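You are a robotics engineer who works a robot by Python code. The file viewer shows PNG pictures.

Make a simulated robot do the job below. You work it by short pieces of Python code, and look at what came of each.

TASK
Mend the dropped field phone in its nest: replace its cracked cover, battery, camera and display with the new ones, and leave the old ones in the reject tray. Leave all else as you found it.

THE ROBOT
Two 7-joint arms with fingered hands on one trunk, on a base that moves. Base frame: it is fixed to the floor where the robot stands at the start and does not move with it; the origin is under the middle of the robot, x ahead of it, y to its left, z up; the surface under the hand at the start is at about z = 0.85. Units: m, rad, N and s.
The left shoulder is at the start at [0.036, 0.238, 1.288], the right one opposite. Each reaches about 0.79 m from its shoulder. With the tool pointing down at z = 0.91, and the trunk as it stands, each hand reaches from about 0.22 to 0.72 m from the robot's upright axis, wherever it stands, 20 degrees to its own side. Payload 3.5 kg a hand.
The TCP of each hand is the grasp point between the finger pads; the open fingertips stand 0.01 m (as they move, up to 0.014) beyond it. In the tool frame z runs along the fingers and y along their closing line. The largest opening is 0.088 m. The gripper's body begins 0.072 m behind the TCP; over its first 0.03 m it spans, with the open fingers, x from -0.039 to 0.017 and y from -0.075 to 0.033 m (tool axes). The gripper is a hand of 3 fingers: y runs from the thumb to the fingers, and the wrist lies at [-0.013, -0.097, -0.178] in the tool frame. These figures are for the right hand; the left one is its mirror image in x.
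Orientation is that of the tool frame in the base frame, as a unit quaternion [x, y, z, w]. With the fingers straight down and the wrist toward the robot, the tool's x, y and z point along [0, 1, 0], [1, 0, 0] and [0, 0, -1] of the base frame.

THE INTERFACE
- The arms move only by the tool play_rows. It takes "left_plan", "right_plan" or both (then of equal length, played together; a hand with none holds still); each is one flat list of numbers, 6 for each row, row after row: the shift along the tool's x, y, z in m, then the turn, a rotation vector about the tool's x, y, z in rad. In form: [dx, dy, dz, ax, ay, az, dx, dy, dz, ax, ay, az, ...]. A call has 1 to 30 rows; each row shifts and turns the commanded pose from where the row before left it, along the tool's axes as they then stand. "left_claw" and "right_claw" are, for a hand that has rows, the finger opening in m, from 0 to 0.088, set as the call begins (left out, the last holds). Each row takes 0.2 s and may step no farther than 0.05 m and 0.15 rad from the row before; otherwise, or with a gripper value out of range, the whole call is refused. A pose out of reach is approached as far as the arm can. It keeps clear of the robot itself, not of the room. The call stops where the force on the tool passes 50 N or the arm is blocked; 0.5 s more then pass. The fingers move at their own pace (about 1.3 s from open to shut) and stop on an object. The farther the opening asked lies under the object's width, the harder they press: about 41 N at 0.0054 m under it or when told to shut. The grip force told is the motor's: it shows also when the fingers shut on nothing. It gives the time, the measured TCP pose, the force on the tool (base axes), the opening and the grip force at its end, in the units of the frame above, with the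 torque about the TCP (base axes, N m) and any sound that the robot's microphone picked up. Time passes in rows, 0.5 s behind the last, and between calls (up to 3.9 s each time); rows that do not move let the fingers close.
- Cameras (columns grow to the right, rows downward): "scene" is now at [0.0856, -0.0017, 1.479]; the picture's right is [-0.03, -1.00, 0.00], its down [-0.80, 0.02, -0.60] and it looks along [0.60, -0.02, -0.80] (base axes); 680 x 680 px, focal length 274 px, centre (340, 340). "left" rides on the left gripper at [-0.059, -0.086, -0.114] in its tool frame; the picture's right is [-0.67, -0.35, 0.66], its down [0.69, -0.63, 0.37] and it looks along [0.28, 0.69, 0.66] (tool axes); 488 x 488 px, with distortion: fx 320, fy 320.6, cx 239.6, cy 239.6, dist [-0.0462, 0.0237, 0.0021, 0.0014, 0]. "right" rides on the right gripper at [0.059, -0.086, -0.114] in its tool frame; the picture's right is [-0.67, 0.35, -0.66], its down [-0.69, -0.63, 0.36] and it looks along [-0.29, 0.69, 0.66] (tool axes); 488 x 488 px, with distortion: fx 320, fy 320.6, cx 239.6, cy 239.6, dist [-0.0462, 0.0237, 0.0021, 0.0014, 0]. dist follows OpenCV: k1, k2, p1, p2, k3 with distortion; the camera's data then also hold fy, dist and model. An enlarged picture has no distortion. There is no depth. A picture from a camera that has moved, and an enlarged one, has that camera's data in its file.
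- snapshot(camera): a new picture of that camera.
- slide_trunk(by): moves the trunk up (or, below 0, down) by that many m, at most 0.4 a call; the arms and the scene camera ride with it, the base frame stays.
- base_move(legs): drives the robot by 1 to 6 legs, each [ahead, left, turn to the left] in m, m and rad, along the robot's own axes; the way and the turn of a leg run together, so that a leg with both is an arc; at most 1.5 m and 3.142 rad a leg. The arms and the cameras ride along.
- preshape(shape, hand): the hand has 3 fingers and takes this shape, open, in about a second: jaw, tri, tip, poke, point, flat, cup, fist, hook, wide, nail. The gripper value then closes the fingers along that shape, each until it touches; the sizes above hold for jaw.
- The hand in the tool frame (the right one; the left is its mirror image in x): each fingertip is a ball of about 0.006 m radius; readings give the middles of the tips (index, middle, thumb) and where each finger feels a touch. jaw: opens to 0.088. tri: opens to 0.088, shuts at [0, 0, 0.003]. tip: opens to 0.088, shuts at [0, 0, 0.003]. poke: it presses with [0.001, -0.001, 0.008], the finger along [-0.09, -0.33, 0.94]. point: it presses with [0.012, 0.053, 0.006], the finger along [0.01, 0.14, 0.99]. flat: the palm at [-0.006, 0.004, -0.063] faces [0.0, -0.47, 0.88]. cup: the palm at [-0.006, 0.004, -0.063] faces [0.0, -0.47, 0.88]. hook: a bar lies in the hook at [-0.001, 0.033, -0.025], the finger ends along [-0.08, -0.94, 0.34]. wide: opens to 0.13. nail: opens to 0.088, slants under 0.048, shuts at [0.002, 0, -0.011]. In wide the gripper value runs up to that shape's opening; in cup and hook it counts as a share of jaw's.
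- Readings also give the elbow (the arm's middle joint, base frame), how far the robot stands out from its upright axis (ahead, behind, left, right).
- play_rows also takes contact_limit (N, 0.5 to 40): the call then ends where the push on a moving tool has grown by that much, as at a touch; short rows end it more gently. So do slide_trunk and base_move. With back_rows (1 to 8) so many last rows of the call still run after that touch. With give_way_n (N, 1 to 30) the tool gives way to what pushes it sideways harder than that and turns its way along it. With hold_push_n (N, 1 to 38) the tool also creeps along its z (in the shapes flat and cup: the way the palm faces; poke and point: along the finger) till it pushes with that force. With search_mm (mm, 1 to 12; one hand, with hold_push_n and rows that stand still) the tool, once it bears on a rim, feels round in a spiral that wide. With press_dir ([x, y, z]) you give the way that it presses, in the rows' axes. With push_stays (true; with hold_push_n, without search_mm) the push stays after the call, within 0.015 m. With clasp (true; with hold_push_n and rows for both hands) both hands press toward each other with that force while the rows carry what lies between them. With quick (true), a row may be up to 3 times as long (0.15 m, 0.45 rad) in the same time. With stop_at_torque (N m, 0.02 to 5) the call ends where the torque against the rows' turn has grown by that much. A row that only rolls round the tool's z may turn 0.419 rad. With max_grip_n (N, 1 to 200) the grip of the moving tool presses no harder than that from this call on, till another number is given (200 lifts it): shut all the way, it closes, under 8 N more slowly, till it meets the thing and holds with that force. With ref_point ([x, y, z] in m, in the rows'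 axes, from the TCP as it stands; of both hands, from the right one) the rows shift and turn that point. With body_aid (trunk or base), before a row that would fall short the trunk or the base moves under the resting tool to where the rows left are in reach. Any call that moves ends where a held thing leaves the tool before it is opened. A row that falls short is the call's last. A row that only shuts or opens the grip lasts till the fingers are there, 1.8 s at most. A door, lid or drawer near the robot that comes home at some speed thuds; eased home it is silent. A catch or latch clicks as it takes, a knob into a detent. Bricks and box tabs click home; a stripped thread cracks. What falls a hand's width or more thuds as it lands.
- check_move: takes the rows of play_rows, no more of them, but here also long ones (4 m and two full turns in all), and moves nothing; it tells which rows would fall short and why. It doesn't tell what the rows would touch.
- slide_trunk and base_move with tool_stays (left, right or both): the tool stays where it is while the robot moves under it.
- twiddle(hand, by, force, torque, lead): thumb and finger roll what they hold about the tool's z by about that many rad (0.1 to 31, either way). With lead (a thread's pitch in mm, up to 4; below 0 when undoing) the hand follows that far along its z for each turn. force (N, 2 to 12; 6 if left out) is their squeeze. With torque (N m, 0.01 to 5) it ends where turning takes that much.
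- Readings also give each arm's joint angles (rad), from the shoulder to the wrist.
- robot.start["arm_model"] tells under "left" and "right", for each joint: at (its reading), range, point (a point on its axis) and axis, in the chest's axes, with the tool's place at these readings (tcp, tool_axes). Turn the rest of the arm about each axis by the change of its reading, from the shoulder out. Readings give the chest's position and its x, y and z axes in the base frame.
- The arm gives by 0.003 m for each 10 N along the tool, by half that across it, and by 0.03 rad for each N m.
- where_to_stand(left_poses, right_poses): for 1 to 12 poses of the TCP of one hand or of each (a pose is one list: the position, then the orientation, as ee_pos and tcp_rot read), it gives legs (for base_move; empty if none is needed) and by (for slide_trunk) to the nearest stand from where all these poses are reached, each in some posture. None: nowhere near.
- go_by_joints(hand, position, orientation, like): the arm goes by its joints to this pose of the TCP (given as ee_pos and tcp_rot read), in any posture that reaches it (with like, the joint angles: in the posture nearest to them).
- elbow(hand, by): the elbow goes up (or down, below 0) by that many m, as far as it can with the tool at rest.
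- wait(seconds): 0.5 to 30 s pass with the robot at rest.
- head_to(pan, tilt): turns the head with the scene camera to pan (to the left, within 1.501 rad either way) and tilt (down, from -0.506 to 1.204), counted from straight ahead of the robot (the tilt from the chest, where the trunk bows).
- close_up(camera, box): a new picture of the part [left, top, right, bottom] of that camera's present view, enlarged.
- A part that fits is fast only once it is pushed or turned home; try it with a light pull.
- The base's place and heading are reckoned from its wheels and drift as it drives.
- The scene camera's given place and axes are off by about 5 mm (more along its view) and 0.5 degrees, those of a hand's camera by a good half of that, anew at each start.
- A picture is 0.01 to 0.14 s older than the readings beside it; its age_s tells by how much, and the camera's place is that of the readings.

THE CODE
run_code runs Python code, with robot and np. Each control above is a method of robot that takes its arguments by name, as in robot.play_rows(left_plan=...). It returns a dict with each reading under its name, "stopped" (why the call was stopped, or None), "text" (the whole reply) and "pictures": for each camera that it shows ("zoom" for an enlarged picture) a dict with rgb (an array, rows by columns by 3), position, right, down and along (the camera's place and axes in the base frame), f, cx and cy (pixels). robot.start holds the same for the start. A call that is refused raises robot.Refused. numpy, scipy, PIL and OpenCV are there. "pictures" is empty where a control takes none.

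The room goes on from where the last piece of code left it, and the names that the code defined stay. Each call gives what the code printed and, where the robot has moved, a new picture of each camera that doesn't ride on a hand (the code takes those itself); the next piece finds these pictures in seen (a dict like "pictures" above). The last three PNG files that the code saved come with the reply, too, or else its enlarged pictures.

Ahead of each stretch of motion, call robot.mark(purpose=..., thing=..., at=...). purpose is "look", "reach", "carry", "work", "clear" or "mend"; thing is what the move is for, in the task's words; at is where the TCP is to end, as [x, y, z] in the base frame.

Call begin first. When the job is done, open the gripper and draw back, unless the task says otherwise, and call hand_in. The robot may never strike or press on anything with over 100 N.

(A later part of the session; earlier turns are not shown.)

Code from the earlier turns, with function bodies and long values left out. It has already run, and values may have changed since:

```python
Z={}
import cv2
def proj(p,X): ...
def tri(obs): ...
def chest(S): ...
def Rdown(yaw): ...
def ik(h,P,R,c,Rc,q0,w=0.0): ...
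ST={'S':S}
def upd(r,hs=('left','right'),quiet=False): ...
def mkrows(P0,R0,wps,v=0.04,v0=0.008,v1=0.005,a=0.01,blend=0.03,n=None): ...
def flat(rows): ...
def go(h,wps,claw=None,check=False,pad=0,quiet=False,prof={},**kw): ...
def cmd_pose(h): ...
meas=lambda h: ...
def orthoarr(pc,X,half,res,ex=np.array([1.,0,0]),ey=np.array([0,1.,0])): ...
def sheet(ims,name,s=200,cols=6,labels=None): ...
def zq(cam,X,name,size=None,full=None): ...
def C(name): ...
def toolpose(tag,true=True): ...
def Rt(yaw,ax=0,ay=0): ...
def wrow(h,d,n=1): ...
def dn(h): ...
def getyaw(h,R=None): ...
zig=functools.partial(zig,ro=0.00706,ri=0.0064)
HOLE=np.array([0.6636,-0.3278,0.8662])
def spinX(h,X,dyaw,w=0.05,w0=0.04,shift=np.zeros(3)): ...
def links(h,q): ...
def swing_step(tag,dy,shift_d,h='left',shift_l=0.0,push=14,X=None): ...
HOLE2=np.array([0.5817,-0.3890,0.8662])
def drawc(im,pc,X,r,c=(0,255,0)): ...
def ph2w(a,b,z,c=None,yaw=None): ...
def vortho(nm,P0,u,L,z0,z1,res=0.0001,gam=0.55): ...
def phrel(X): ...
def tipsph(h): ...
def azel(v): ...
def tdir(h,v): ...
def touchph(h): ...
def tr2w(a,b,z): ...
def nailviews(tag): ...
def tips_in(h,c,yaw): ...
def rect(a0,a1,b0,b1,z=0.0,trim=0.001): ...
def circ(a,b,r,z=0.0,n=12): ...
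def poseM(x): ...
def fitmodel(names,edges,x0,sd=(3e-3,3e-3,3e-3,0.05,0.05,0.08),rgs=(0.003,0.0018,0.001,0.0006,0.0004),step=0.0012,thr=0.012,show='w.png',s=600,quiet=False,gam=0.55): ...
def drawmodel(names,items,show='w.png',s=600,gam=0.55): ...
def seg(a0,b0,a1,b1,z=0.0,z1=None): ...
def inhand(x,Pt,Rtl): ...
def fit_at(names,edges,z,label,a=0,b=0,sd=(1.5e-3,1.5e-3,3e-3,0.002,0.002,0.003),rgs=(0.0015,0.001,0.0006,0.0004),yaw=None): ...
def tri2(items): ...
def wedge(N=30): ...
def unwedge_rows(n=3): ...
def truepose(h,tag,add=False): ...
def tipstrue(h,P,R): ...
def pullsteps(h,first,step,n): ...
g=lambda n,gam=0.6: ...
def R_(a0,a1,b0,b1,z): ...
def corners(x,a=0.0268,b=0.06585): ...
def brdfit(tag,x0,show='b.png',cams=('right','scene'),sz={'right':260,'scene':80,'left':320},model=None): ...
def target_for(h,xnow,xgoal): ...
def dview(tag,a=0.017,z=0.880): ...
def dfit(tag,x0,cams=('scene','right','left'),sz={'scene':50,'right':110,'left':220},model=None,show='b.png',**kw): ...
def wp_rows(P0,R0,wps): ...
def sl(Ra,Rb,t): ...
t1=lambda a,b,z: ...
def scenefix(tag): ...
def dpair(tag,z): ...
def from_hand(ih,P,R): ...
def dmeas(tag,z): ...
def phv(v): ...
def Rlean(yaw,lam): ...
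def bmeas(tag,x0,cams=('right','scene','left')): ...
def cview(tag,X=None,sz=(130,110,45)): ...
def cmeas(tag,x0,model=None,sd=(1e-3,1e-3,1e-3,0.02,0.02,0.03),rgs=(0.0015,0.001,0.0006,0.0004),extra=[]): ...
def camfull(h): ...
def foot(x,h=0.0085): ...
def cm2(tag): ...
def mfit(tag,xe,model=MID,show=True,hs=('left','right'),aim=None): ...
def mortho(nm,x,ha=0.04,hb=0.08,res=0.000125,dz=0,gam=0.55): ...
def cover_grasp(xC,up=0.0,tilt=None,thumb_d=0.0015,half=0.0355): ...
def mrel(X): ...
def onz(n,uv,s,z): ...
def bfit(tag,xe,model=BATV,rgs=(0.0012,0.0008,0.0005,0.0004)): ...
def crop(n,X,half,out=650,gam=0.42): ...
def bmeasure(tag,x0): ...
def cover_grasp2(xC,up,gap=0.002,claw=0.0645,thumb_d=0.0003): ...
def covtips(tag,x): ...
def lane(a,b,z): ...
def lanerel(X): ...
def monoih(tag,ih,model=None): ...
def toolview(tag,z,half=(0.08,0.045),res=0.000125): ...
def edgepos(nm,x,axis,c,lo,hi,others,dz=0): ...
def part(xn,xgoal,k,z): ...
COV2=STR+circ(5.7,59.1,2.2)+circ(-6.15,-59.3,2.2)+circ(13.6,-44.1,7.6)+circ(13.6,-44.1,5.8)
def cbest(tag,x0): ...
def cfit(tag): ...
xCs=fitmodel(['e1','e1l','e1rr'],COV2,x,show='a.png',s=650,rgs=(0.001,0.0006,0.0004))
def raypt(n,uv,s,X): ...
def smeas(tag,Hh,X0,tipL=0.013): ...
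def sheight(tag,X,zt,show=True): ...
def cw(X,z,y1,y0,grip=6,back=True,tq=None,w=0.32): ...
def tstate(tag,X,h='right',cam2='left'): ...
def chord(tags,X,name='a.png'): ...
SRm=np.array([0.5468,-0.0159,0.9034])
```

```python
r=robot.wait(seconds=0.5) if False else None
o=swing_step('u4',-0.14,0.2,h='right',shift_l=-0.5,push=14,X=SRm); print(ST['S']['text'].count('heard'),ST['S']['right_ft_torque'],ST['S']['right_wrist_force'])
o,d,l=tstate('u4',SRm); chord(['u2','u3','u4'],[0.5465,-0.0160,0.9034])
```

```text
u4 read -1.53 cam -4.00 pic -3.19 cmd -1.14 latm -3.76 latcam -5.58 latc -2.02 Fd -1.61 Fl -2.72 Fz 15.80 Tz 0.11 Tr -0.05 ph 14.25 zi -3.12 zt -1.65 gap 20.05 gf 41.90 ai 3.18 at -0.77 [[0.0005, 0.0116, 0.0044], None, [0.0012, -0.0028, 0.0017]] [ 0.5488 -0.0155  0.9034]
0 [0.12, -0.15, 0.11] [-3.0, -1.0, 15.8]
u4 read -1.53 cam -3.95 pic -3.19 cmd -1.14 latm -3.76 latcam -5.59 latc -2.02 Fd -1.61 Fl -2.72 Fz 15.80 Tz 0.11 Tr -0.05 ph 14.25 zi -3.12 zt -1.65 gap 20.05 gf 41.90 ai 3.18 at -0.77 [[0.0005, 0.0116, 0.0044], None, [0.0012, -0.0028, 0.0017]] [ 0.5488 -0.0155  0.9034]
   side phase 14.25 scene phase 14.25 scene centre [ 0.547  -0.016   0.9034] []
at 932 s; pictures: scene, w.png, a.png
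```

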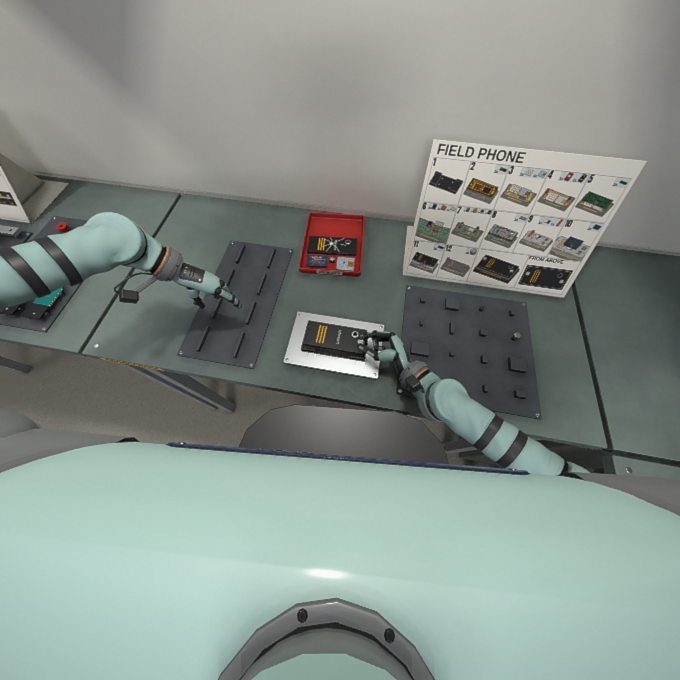

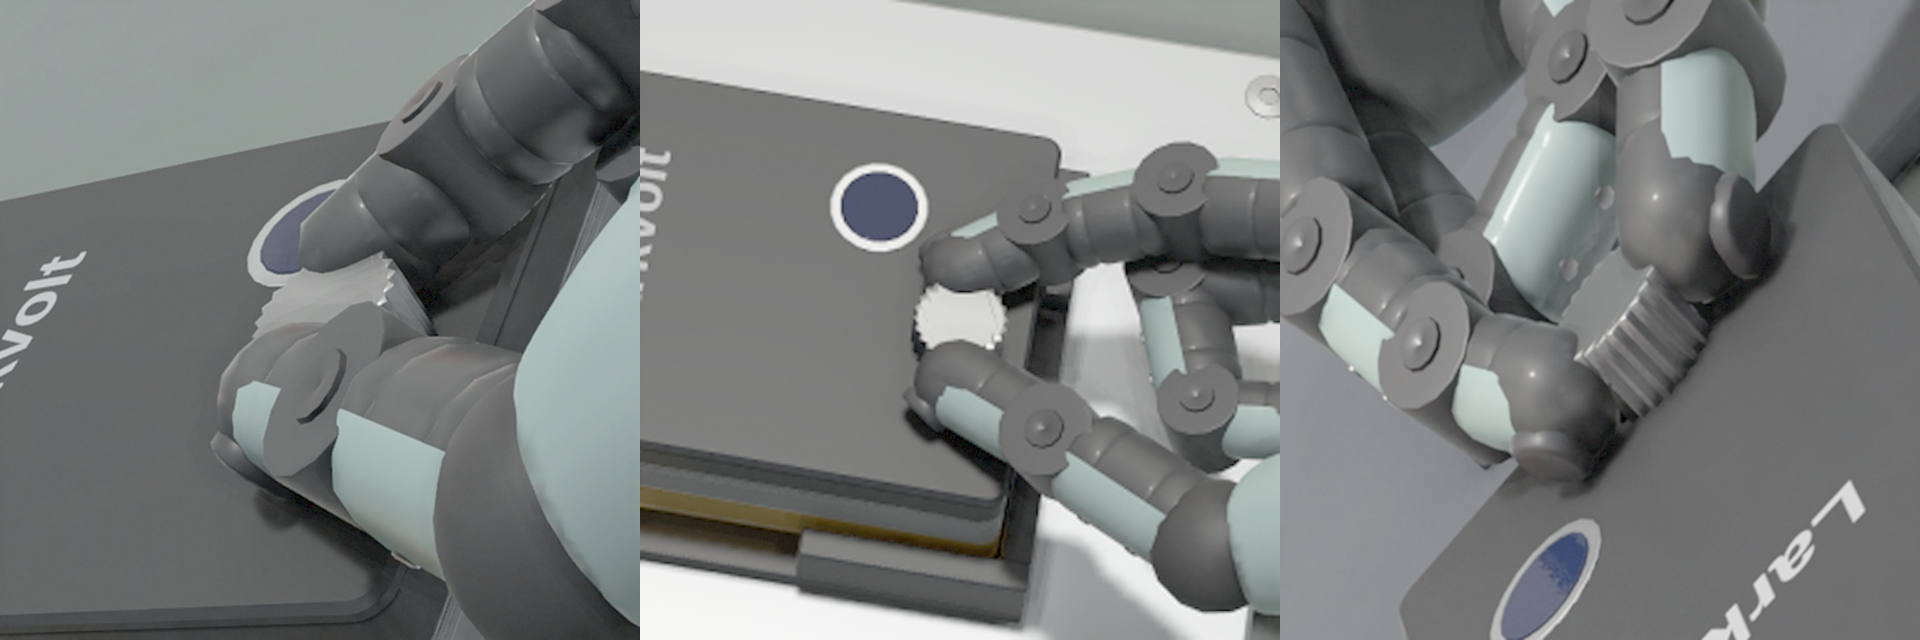

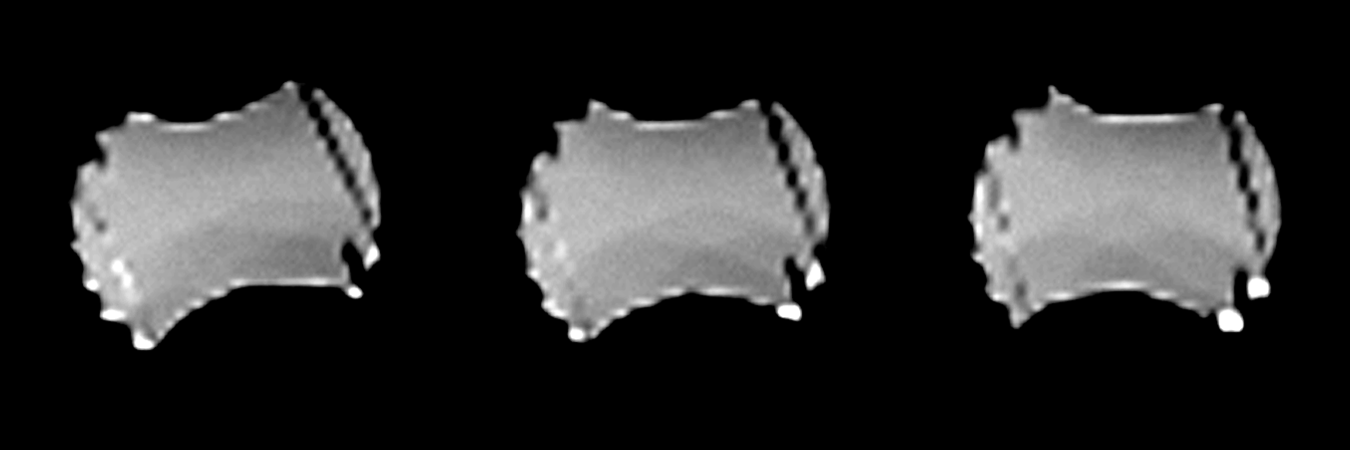

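```python
print(getyaw('right'),robot.check_move(right_plan=flat(spinX('right',SRm,-0.45,w=0.07)))['text'][:400])
o=swing_step('u5',-0.15,-0.2,h='right',shift_l=-0.3,push=14,X=SRm); print(ST['S']['text'].count('heard'),ST['S']['right_ft_torque'],ST['S']['right_wrist_force'],ST['S']['right_elbow'])
o,d,l=tstate('u5',SRm); chord(['u3','u4','u5'],[0.5465,-0.0160,0.9034])
```

```text
-0.22041294052875657 every row is in reach
right fingertips at the last pose, as now bent (base frame): [[0.558, -0.021, 0.897], [0.512, -0.053, 0.902], [0.541, -0.012, 0.898]]
u5 read -1.67 cam -2.53 pic -2.87 cmd -1.31 latm -4.39 latcam -4.29 latc -2.23 Fd -2.60 Fl -2.33 Fz 14.10 Tz 0.13 Tr -0.01 ph 8.25 zi -3.98 zt -2.57 gap 20.05 gf 40.20 ai 3.06 at -0.91 [[0.0006, 0.012, 0.0044], None, [0.0017, -0.003, 0.0022]] [ 0.5465 -0.0161  0.9034]
0 [0.07, -0.11, 0.12] [-3.1, -1.6, 14.1] [0.1945, -0.3448, 1.0049]
u5 read -1.67 cam -2.53 pic -2.87 cmd -1.31 latm -4.39 latcam -4.29 latc -2.23 Fd -2.60 Fl -2.33 Fz 14.10 Tz 0.13 Tr -0.01 ph 8.25 zi -3.98 zt -2.57 gap 20.05 gf 40.20 ai 3.06 at -0.91 [[0.0006, 0.012, 0.0044], None, [0.0017, -0.003, 0.0022]] [ 0.5465 -0.0161  0.9034]
   side phase 9.0 scene phase 9.0 scene centre [ 0.5469 -0.0162  0.9034] []
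at 933 s; pictures: scene, w.png, a.png
```

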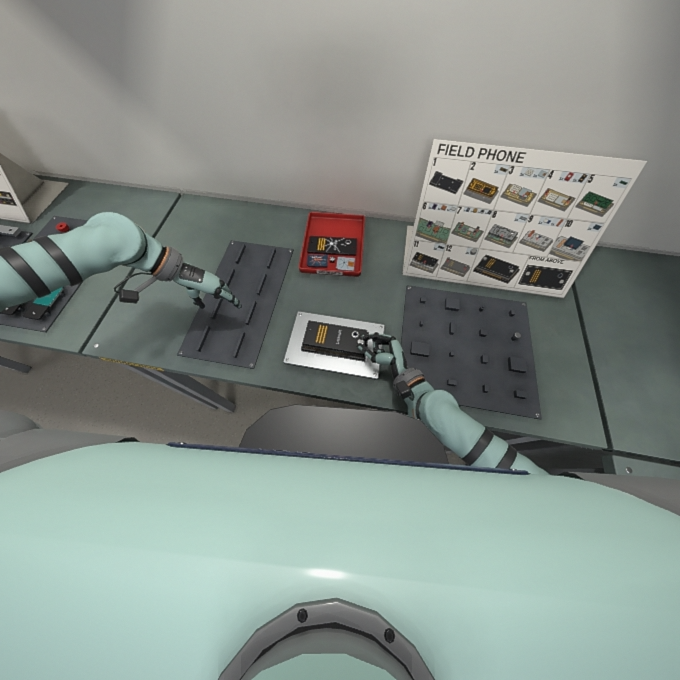

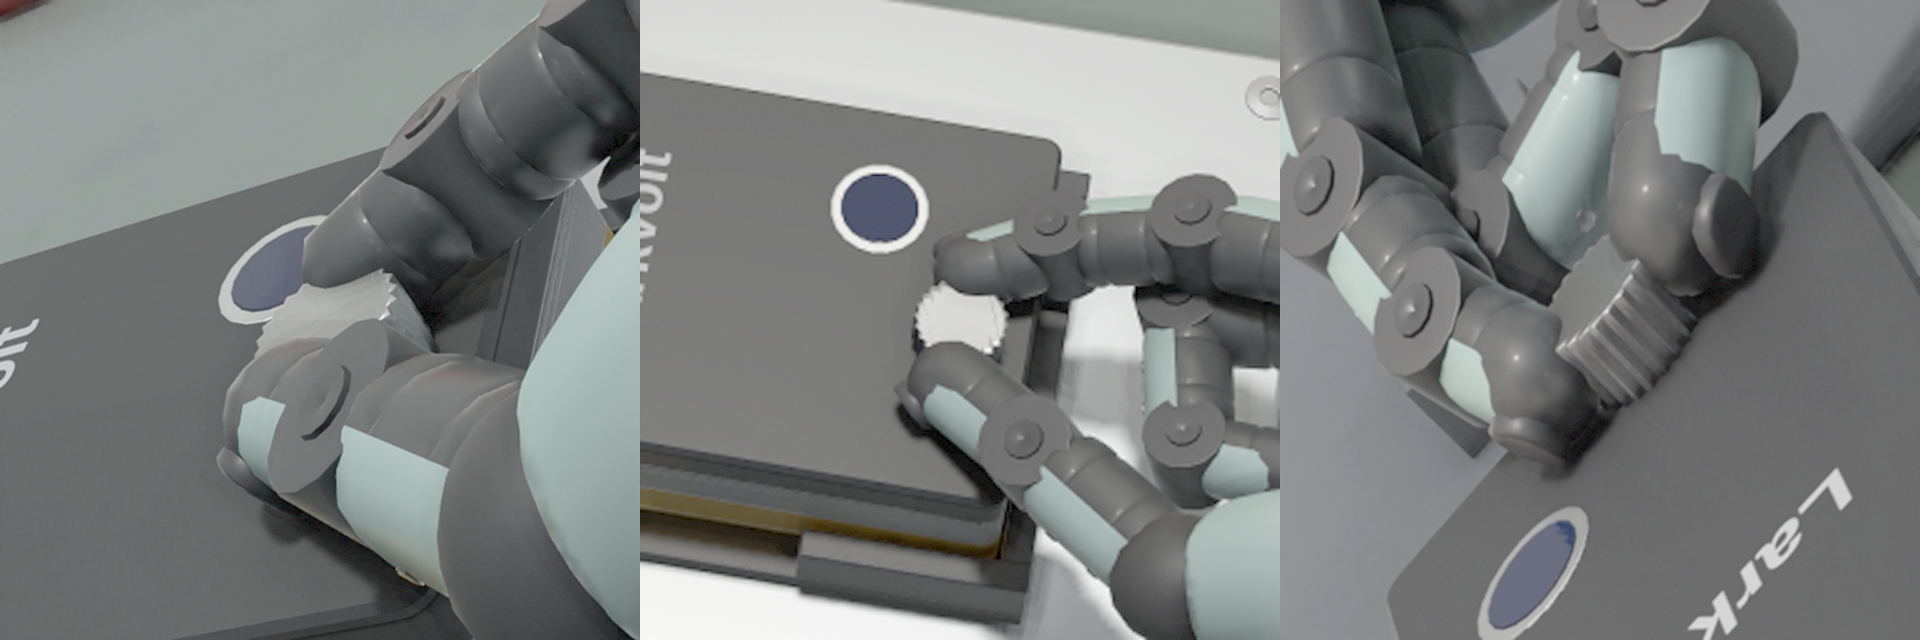

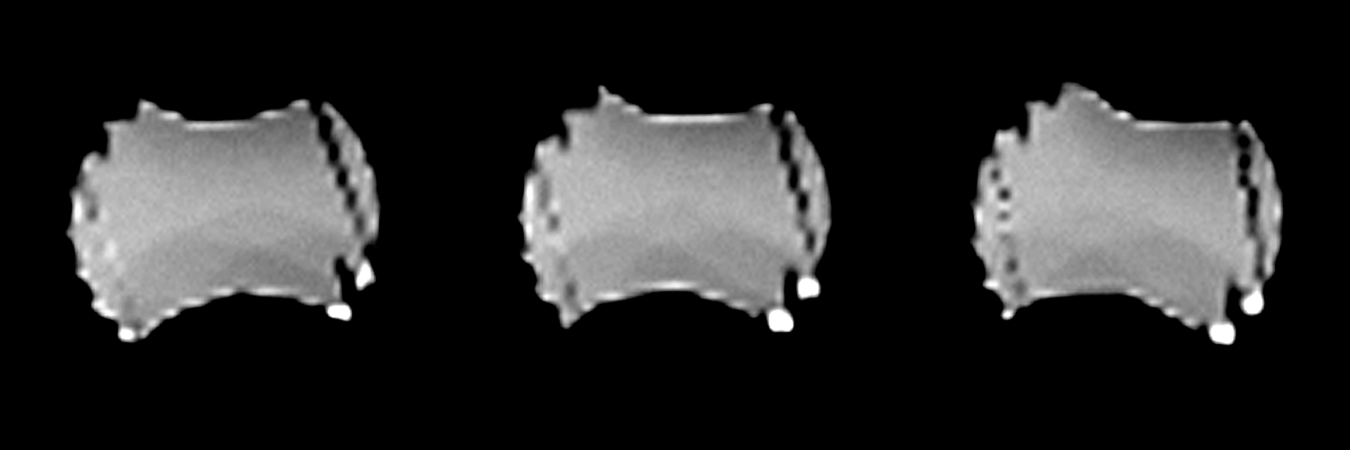

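```python
o=swing_step('u6',-0.16,-0.2,h='right',shift_l=-0.3,push=14,X=SRm); print(ST['S']['text'].count('heard'),ST['S']['right_ft_torque'],ST['S']['right_wrist_force'],ST['S']['right_elbow'])
o,d,l=tstate('u6',SRm); chord(['u4','u5','u6'],[0.5465,-0.0160,0.9034])
```

```text
u6 read -3.74 cam -4.06 pic -4.98 cmd -1.72 latm -5.35 latcam -5.31 latc -2.82 Fd -3.28 Fl -1.93 Fz 14.50 Tz 0.18 Tr 0.02 ph 9.00 zi -2.17 zt -2.55 gap 19.01 gf 40.60 ai 0.90 at -3.87 [[0.0012, 0.0124, 0.0051], None, [0.0014, -0.0023, 0.0023]] [ 0.5474 -0.0173  0.9034]
0 [0.04, -0.1, 0.17] [-3.3, -1.9, 14.5] [0.164, -0.3156, 0.9965]
u6 read -3.74 cam -4.06 pic -4.98 cmd -1.72 latm -5.35 latcam -5.31 latc -2.82 Fd -3.28 Fl -1.93 Fz 14.50 Tz 0.18 Tr 0.02 ph 9.00 zi -2.17 zt -2.55 gap 19.01 gf 40.60 ai 0.90 at -3.87 [[0.0012, 0.0124, 0.0051], None, [0.0014, -0.0023, 0.0023]] [ 0.5474 -0.0173  0.9034]
   side phase 9.0 scene phase 9.0 scene centre [ 0.547  -0.0161  0.9034] []
at 934 s; pictures: scene, w.png, a.png
```

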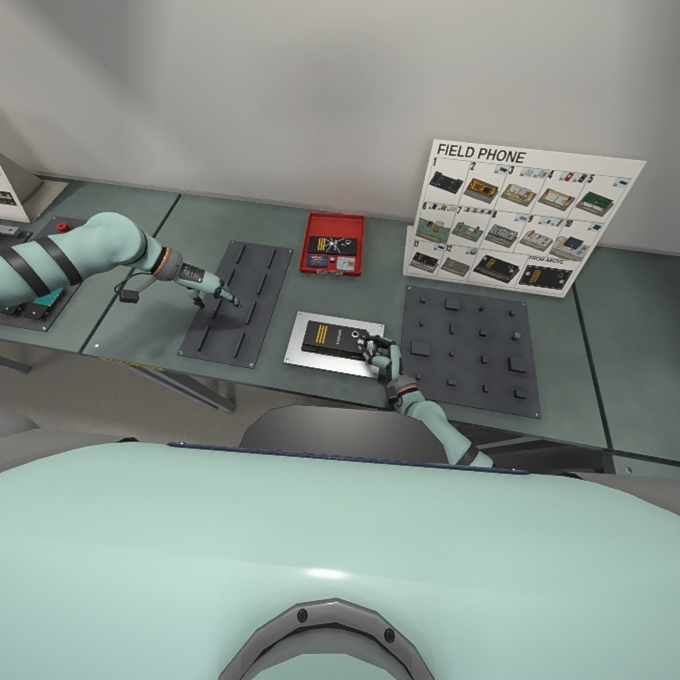

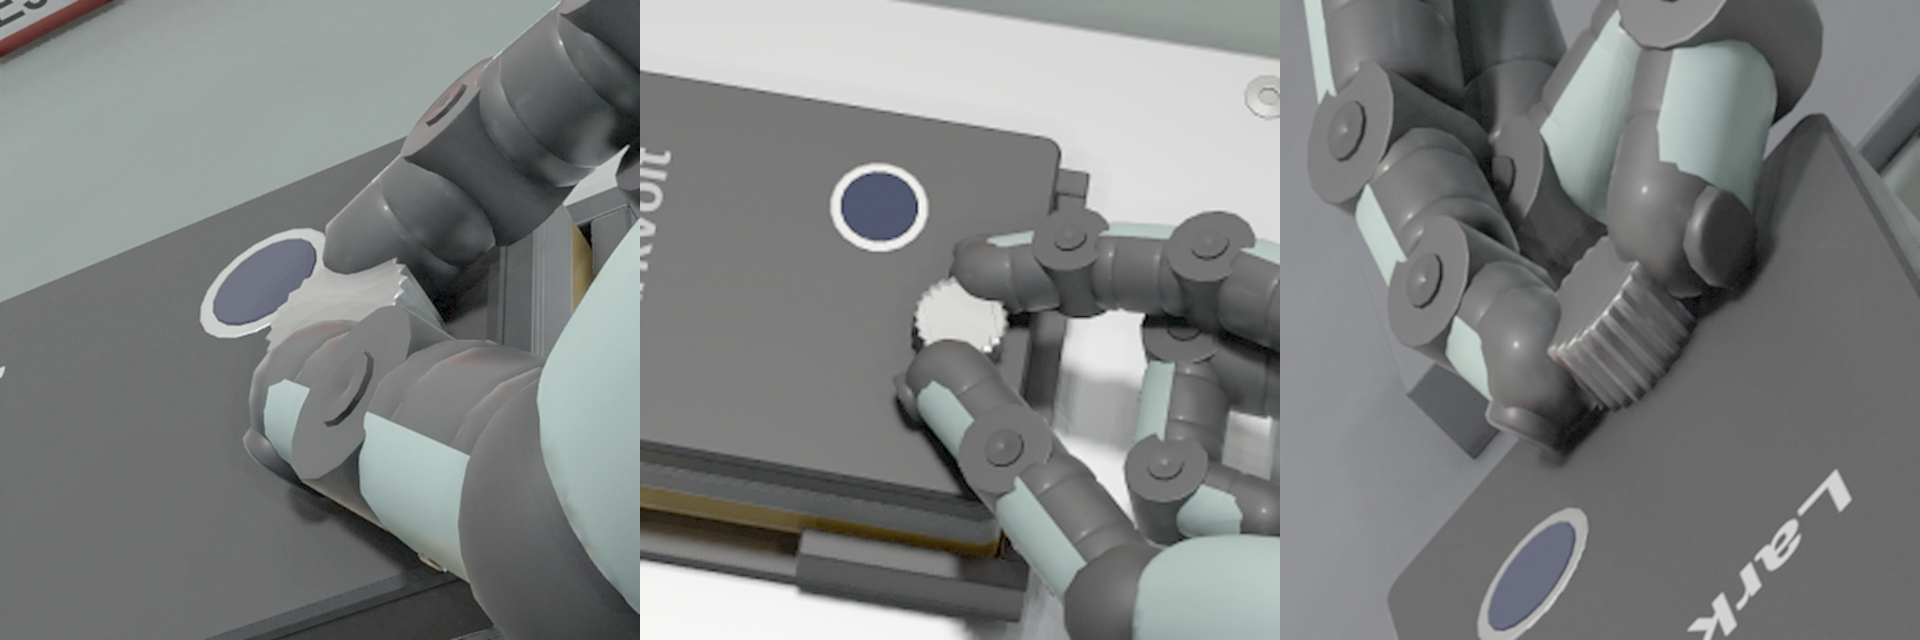

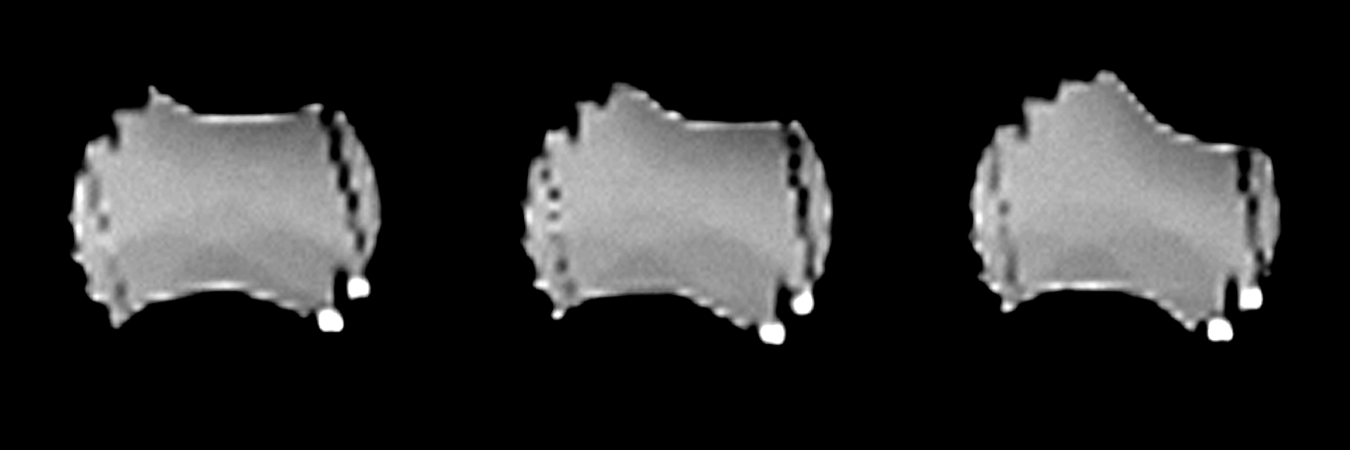

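```python
P0,R0=cmd_pose('right'); print(P0,getyaw('right'))
dd=R0[:,2].copy(); dd[2]=0; dd/=np.linalg.norm(dd)
rel=np.array(wrow('right',[0,0,0.0012],1)+wrow('right',[0,0,0.0018],1)+wrow('right',[0,0,0.003],1)).reshape(-1,6)
P1=P0+[0,0,0.006]
wps=[(P1+[0,0,0.025],R0),(np.array([0.555,-0.12,0.955]),Rt(0.1,0,0.85)),(np.array([0.572,-0.27,0.955]),Rt(1.0,0,0.3)),(np.r_[HOLE2[:2],0.92],Rdown(1.6)),(np.r_[HOLE2[:2],0.888],Rdown(1.6))]
mv=mkrows(P1,R0,wps,v=0.04,v0=0.008,v1=0.004,a=0.009,blend=0.022)
rows=np.vstack([rel,mv]); print(len(rows),np.linalg.norm(rows[:,3:],axis=1).max())
print(robot.check_move(right_plan=flat(rows))['text'][:500])
cc,RR=chest(ST['S']); q=np.array(ST['S']['right_joint angles'])
for P,R in wps:
    q,ep,er,mg=ik('right',P,R,cc,RR,q); pts,_=links('right',q); print(q.round(2),'%.4f mg %.2f'%(ep,mg),'elbow',pts[3].round(2),'wrist',pts[5].round(3))
zq('scene',np.r_[HOLE2[:2],0.8742],'h0s',30); Ys,phs,v=zig('h0s',np.r_[HOLE2[:2],0.8742],search=0.003); sheet([g('h0s'),v],'a.png',500,2)
```

```text
[ 0.5435 -0.016   0.896 ] -0.5305822920181059
30 0.11946719195331294
every row is in reach
right fingertips at the last pose, as now bent (base frame): [[0.579, -0.374, 0.884], [0.589, -0.391, 0.937], [0.581, -0.393, 0.888]]
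[-0.14  0.47 -0.87  2.01  2.    0.57 -0.67] 0.0000 mg 0.50 elbow [ 0.18 -0.33  1.  ] wrist [ 0.372 -0.118  0.962]
[ 0.78  1.27 -1.49  2.15  2.71  0.27 -0.66] 0.0000 mg 0.15 elbow [ 0.35 -0.48  1.22] wrist [ 0.473 -0.271  1.063]
[ 1.08  1.41 -1.59  1.78  2.58 -0.75 -0.8 ] 0.0000 mg 0.28 elbow [ 0.36 -0.49  1.29] wrist [ 0.574 -0.387  1.121]
[ 0.92  1.36 -1.44  1.37  2.77 -1.24 -1.55] 0.0000 mg 0.10 elbow [ 0.36 -0.49  1.26] wrist [ 0.597 -0.486  1.098]
[ 0.87  1.29 -1.44  1.29  2.76 -1.21 -1.61] 0.0000 mg 0.10 elbow [ 0.36 -0.48  1.23] wrist [ 0.597 -0.486  1.066]
h0s phase 0.75 centre [ 0.5825 -0.3894  0.8742] contrast 4.58
at 934 s; pictures: scene, a.png
```

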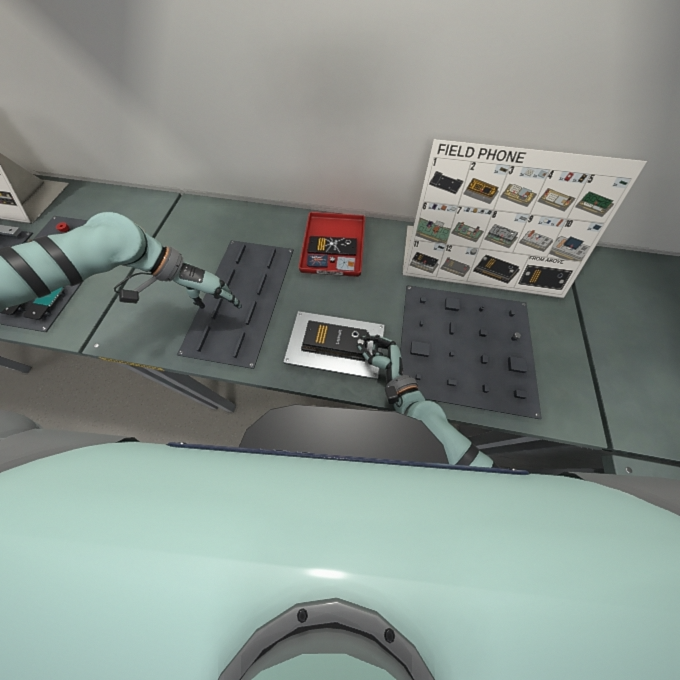

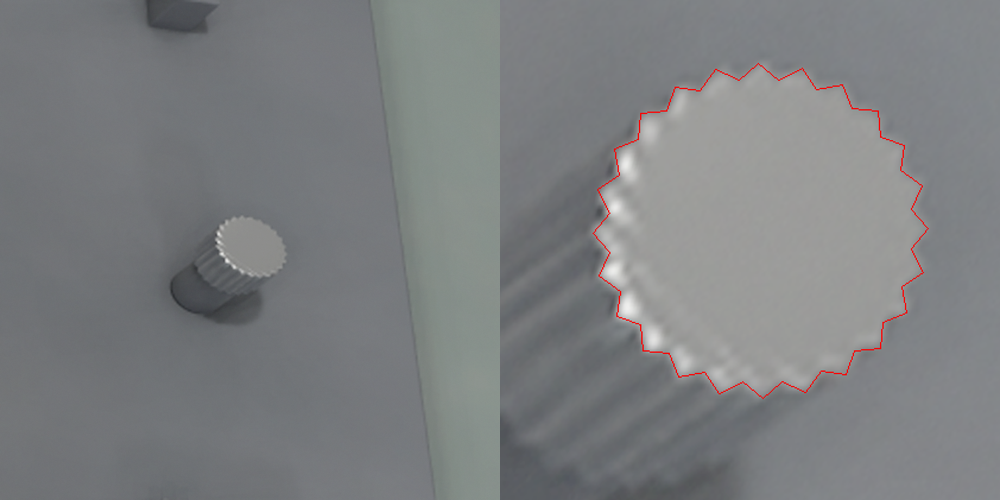

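```python
robot.mark(purpose='clear',thing='right thumb screw',at=[float(v) for v in P1])
r=upd(robot.play_rows(right_plan=flat(rel),right_claw=0.025,max_grip_n=6),('right',))
if not r['stopped'] and r['right_gripper_force']<3:
    robot.mark(purpose='reach',thing='left thumb screw in its holder',at=[float(HOLE2[0]),float(HOLE2[1]),0.875])
    r=go('right',wps,prof=dict(v=0.04,v0=0.008,v1=0.004,a=0.009,blend=0.022))
    truepose('right','h1R')
    X=np.r_[HOLE2[:2],0.8742]; zq('right',X,'h1r',110); zq('scene',X,'h1s',30)
    Y,ph,v1=zig('h1r',X,search=0.003); Ys,phs,v2=zig('h1s',X,search=0.003)
    print(tri([(C('h1r'),*proj(C('h1r'),Y)[0]),(C('h1s'),*proj(C('h1s'),Ys)[0])]))
    sheet([g('h1r'),g('h1s'),v1,v2],'b.png',450,4)
```

```text
t 934.9 stopped: None
right [ 0.5426 -0.0168  0.9031] yaw -0.529 zax [ 0.487  0.832 -0.267] F [-0.6, 0.6, -0.3] T [-0.02, -0.02, 0.01] w 0.0283 gf 0.0 q [-0.19  0.42 -0.83  1.93  1.88  0.47 -0.54] tips [[0.0014, 0.0207, 0.003], [-0.0071, -0.0025, -0.0446], [0.0013, -0.0168, 0.001]]
  | right joints allow a turn about the tool's z of: [1.047, 0.0]
t 941.4 stopped: None
right [ 0.5801 -0.3875  0.8866] yaw 1.595 zax [-0.004 -0.002 -1.   ] F [-0.1, -0.3, -0.9] T [0.01, 0.01, 0.01] w 0.0271 gf 0.0 q [ 0.74  1.3  -1.22  1.34  2.64 -1.26 -1.5 ] tips [[-0.0003, 0.0191, 0.003], [-0.0063, -0.0045, -0.0397], [0.0005, -0.0204, 0.0022]]
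  | right joints allow a turn about the tool's z of: [1.047, -2.967]
h1R right 1 bolts; true TCP (phone frame) [ 0.0898 -0.4204  0.8878] cmd [ 0.0901 -0.421   0.888 ]
h1r phase 0.75 centre [ 0.5829 -0.3895  0.8742] contrast 4.00
h1s phase 0.75 centre [ 0.5824 -0.3894  0.8742] contrast 4.23
(array([ 0.5827, -0.3895,  0.8742]), [0.2, 0.2])
at 941 s; pictures: scene, b.png
```

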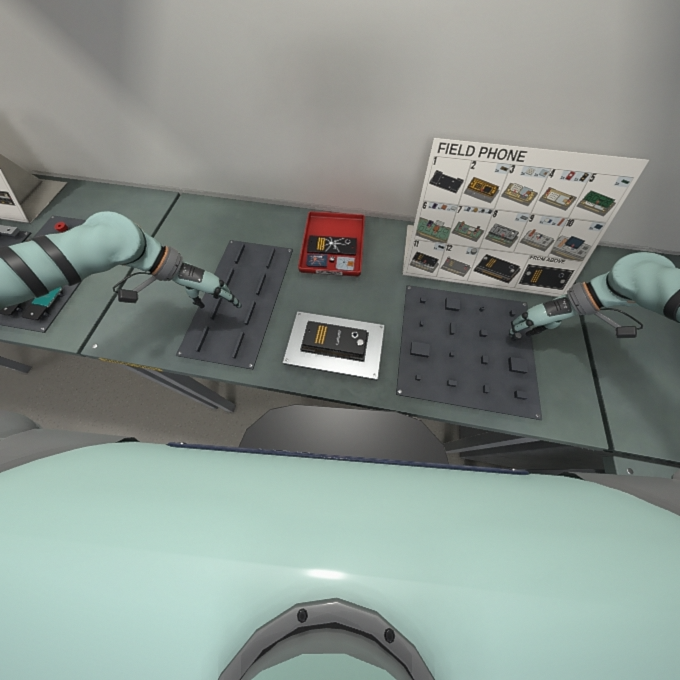

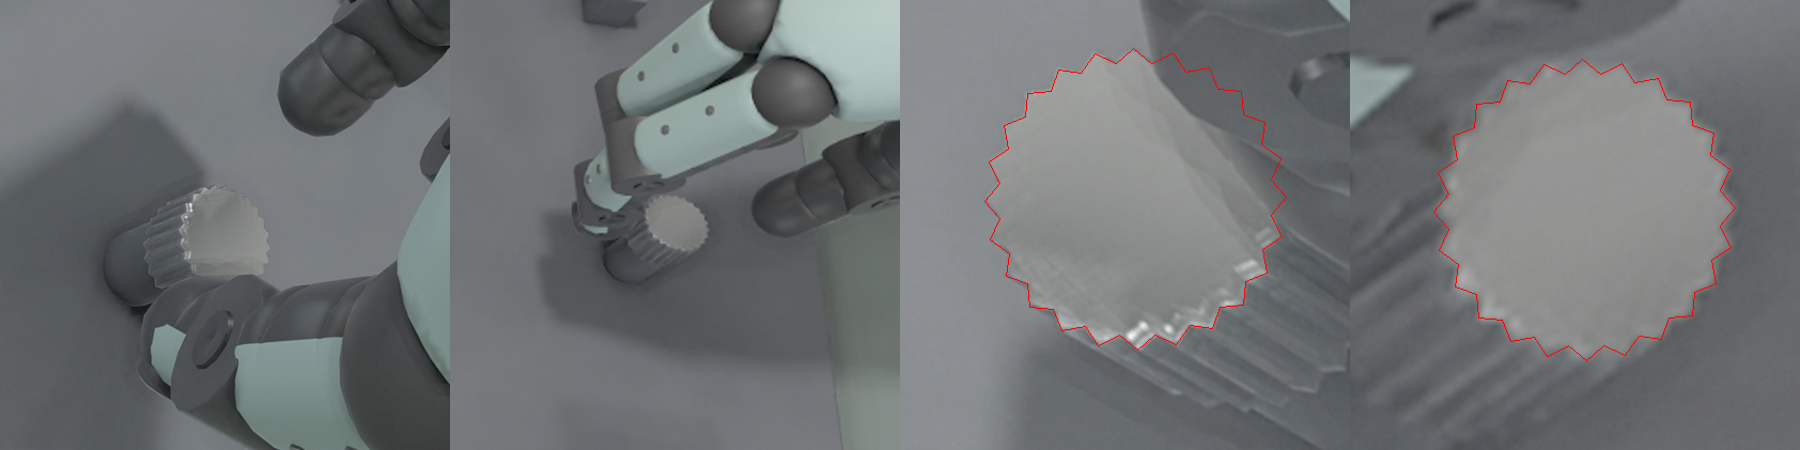

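```python
Pt,Rtt=toolpose('h1R'); P0,R0=cmd_pose('right'); Xs=np.array([0.5827,-0.3895,0.8742]); print(Pt,P0,meas('right')[0],Xs-Pt)
G=P0+(Xs-Pt)+[0,0,0.0008]; G[:2]=0.6*G[:2]+0.4*Xs[:2]; G[2]=0.8751; print(G)
r=go('right',[(G,Rdown(1.6))],prof=dict(v=0.005,v0=0.004,v1=0.002,a=0.002),contact_limit=3)
zq('right',X,'h2r',110); zq('scene',X,'h2s',30)
Pt,Rtt=toolpose('h2r'); Y,ph,v1=zig('h2r',np.r_[Xs[:2],Pt[2]-0.0008],search=0.004); print('in tool',Rtt.T@(Y-Pt))
truepose('right','h2R'); Pt2,Rt2=toolpose('h2R'); print(Rt2.T@(Xs-Pt2))
Pe,Re=toolpose('e2r'); Ye,_,v2=zig('e2r',np.r_[HOLE[:2],Pe[2]-0.0008],search=0.004); print('earlier pick in tool',Re.T@(Ye-Pe))
sheet([g('h2r'),g('h2s'),v1,g('e2r')],'b.png',480,4)
```

```text
[ 0.5814 -0.3884  0.8878] [ 0.5817 -0.389   0.888 ] [ 0.5801 -0.3875  0.8866] [ 0.0013 -0.0011 -0.0136]
[ 0.5828 -0.3898  0.8751]
t 942.5 stopped: None
right [ 0.5842 -0.3894  0.8756] yaw 1.595 zax [-0.004 -0.002 -1.   ] F [-0.6, -0.3, 0.9] T [-0.01, -0.01, -0.02] w 0.0271 gf 0.0 q [ 0.73  1.26 -1.21  1.28  2.64 -1.27 -1.52] tips [[-0.0003, 0.0191, 0.003], [-0.0063, -0.0045, -0.0397], [0.0005, -0.0204, 0.0022]]
  | right joints allow a turn about the tool's z of: [1.047, -2.967]
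h2r phase 0.75 centre [ 0.5825 -0.3899  0.8753] contrast 5.32
in tool [ 0.0022 -0.0003  0.0008]
h2R right 1 bolts; true TCP (phone frame) [ 0.0932 -0.4209  0.8763] cmd [ 0.0916 -0.4217  0.875 ]
[0.0021 0.     0.0021]
e2r phase 9.0 centre [ 0.6624 -0.3269  0.8739] contrast 5.40
earlier pick in tool [-0.0005  0.0008  0.0008]
at 943 s; pictures: scene, b.png
```

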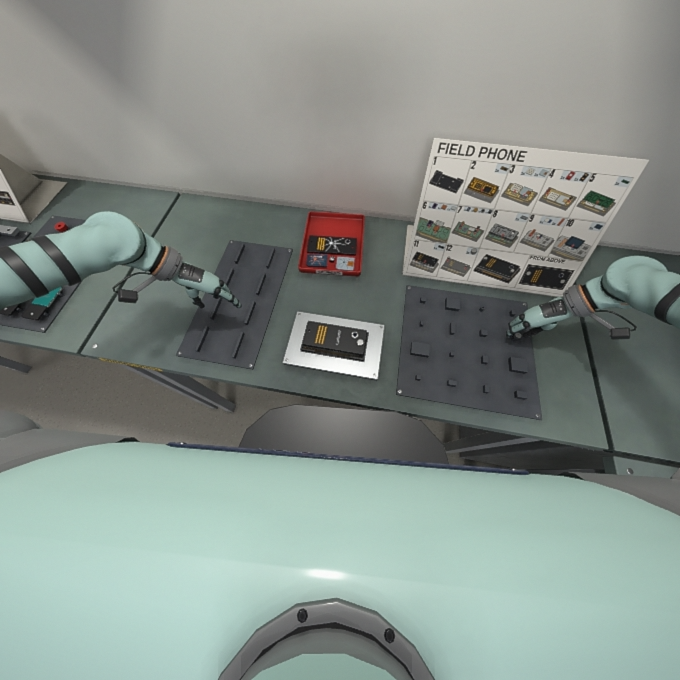

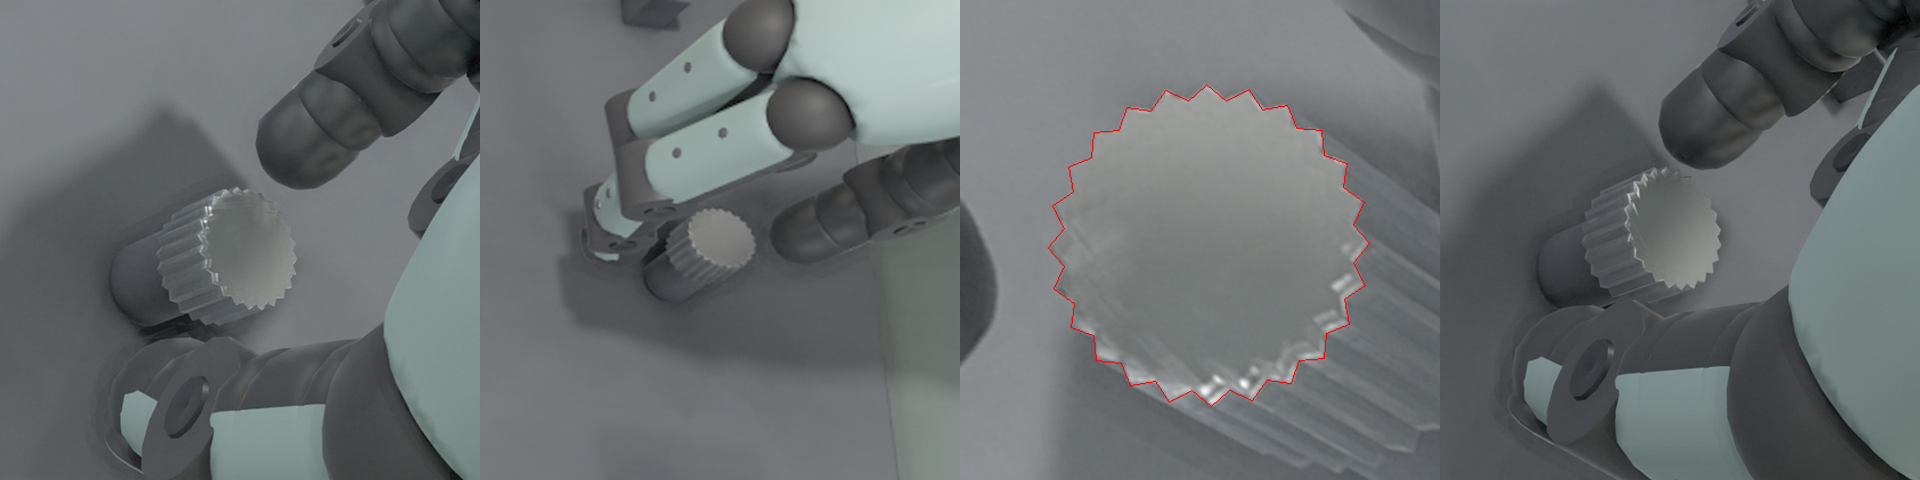

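```python
r=upd(robot.play_rows(right_plan=[0.0015,0,0.0008,0,0,0]),('right',))
zq('right',X,'h3r',110); truepose('right','h3R'); Pt2,Rt2=toolpose('h3R'); e=Rt2.T@(Xs-Pt2); print(e)
Pt,Rtt=toolpose('h3r'); Y,ph,v1=zig('h3r',np.r_[Xs[:2],Pt[2]-0.0008],search=0.004); e2=Rtt.T@(Y-Pt); print('in tool',e2)
if abs(e[0])<0.001 and abs(e[2]-0.0008)<0.001:
    r=upd(robot.play_rows(right_plan=[0.]*18,right_claw=0.0,max_grip_n=6),('right',))
zq('right',X,'h4r',110); zq('scene',X,'h4s',30)
sheet([g('h3r'),g('h4r'),g('h4s')],'b.png',560,3)
```

```text
t 943.0 stopped: None
right [ 0.5822 -0.3887  0.875 ] yaw 1.595 zax [-0.004 -0.002 -1.   ] F [-0.2, 0.4, -0.7] T [0.01, 0.01, -0.01] w 0.0271 gf 0.1 q [ 0.72  1.26 -1.21  1.29  2.64 -1.27 -1.53] tips [[-0.0003, 0.0191, 0.003], [-0.0063, -0.0045, -0.0397], [0.0005, -0.0204, 0.0022]]
  | right joints allow a turn about the tool's z of: [1.047, -2.967]
h3R right 1 bolts; true TCP (phone frame) [ 0.0908 -0.4211  0.8752] cmd [ 0.0901 -0.422   0.874 ]
[-0.0003 -0.0003  0.001 ]
h3r phase 0.75 centre [ 0.5828 -0.3888  0.8744] contrast 5.70
in tool [-0.0004  0.0004  0.0008]
t 944.7 stopped: None
right [ 0.5823 -0.3883  0.8751] yaw 1.595 zax [-0.004 -0.002 -1.   ] F [-0.3, 1.5, 0.4] T [-0.03, 0.01, 0.01] w 0.0093 gf 6.1 q [ 0.72  1.26 -1.21  1.29  2.64 -1.27 -1.53] tips [[0.0014, 0.0098, 0.0041], [-0.0072, -0.0037, -0.0451], [0.0003, -0.0116, 0.0025]]
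  | left_mean force: [-0.05, 0.18, -0.02]
  | right_mean force: [-0.22, 0.58, -0.03]
  | right_touch: [[0.001, 0.0063, 0.0042], -, [0.0006, -0.0084, 0.0022]]
  | right joints allow a turn about the tool's z of: [1.047, -2.967]
at 945 s; pictures: scene, b.png
```

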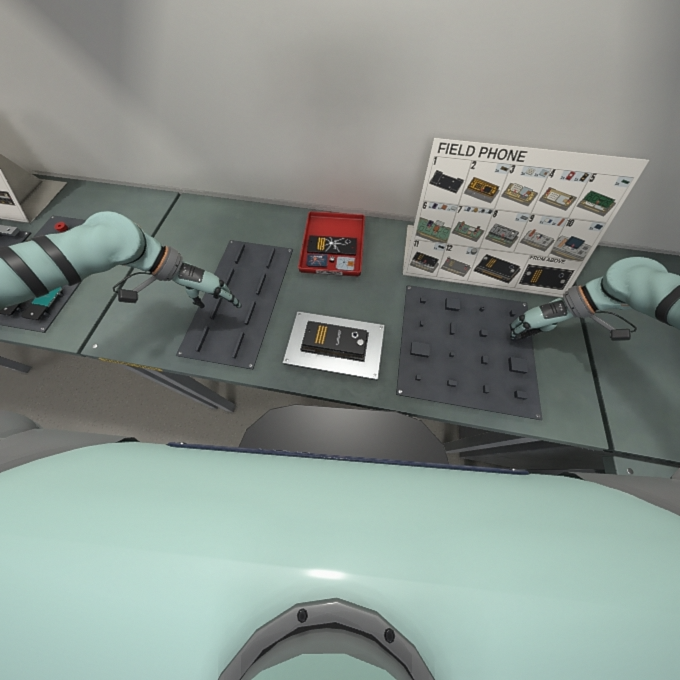

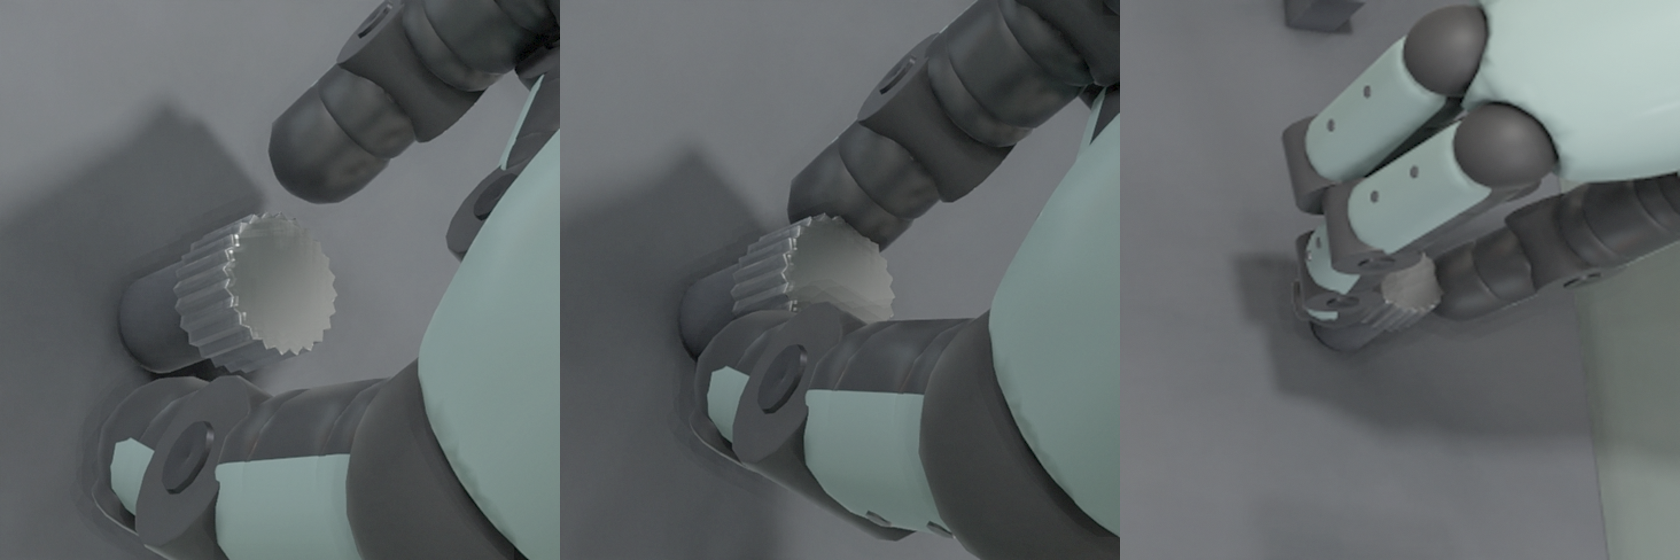

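```python
truepose('left','i0L'); zq('scene',ph2w(0,0,0.8955),'i0'); zq('left',ph2w(0,0,0.8955),'i0l',150)
xC2=fitmodel(['i0','i0l'],COV2,xCs,show='a.png',s=650,rgs=(0.001,0.0006,0.0004),sd=(1e-3,1e-3,0.2e-3,0.002,0.002,0.01)); print(xC2,xCs)
Mc=poseM(np.r_[0,0,0,0,0,xC2[5]]); HL2=xC2[:3]+Mc@[0.0057,0.0591,0]; HR2=xC2[:3]+Mc@[-0.00615,-0.0593,0]; print(HL2,HR2)
zq('scene',HL2,'i0s',20); zq('left',HL2,'i0h',40)
ims=[]
for n in ('i0s','i0h'):
    im=cv2.resize(g(n,0.45),(650,650),interpolation=cv2.INTER_CUBIC); k=650/Z[n]['rgb'].shape[0]; t=np.linspace(0,2*np.pi,30)
    u=(proj(C(n),HL2+0.0022*np.stack([np.cos(t),np.sin(t),0*t],1))+0.5)*k-0.5; cv2.polylines(im,[np.round(u*8).astype(np.int32)],True,(0,255,255),1,cv2.LINE_AA,3); ims.append(im)
sheet(ims,'b.png',650,2)
P0,R0=cmd_pose('right'); RS=Rdown(2.2)
wps=[(P0+[0,0,0.035],R0),(np.array([0.585,-0.15,0.955]),Rdown(1.9)),(np.r_[HL2[:2],0.945],RS),(np.r_[HL2[:2],0.9125],RS)]
pf=dict(v=0.04,v0=0.003,v1=0.003,a=0.007,blend=0.018)
go('right',wps,check=True,prof=pf)
```

```text
i0L left 4 bolts; true TCP (phone frame) [0.0153 0.2639 0.9351] cmd [0.0148 0.2639 0.934 ]
fit [0.5634 0.0413 0.8958] tilt [ 0. -0.] yaw -0.1703 sd [0.13 0.06 0.05] [0.001 0.003 0.003] inl 528/579/600
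[ 0.5634  0.0413  0.8958  0.0001 -0.0001 -0.1703] [ 0.5634  0.0414  0.8957  0.0009 -0.0013 -0.1691]
[0.579  0.0985 0.8958] [ 0.5473 -0.0161  0.8958]
20 every row is in reach
right fingertips at the last pose, as now bent (base frame): [[0.573, 0.105, 0.908], [0.586, 0.1, 0.957], [0.586, 0.089, 0.91]]
at 945 s; pictures: scene, a.png, b.png
```

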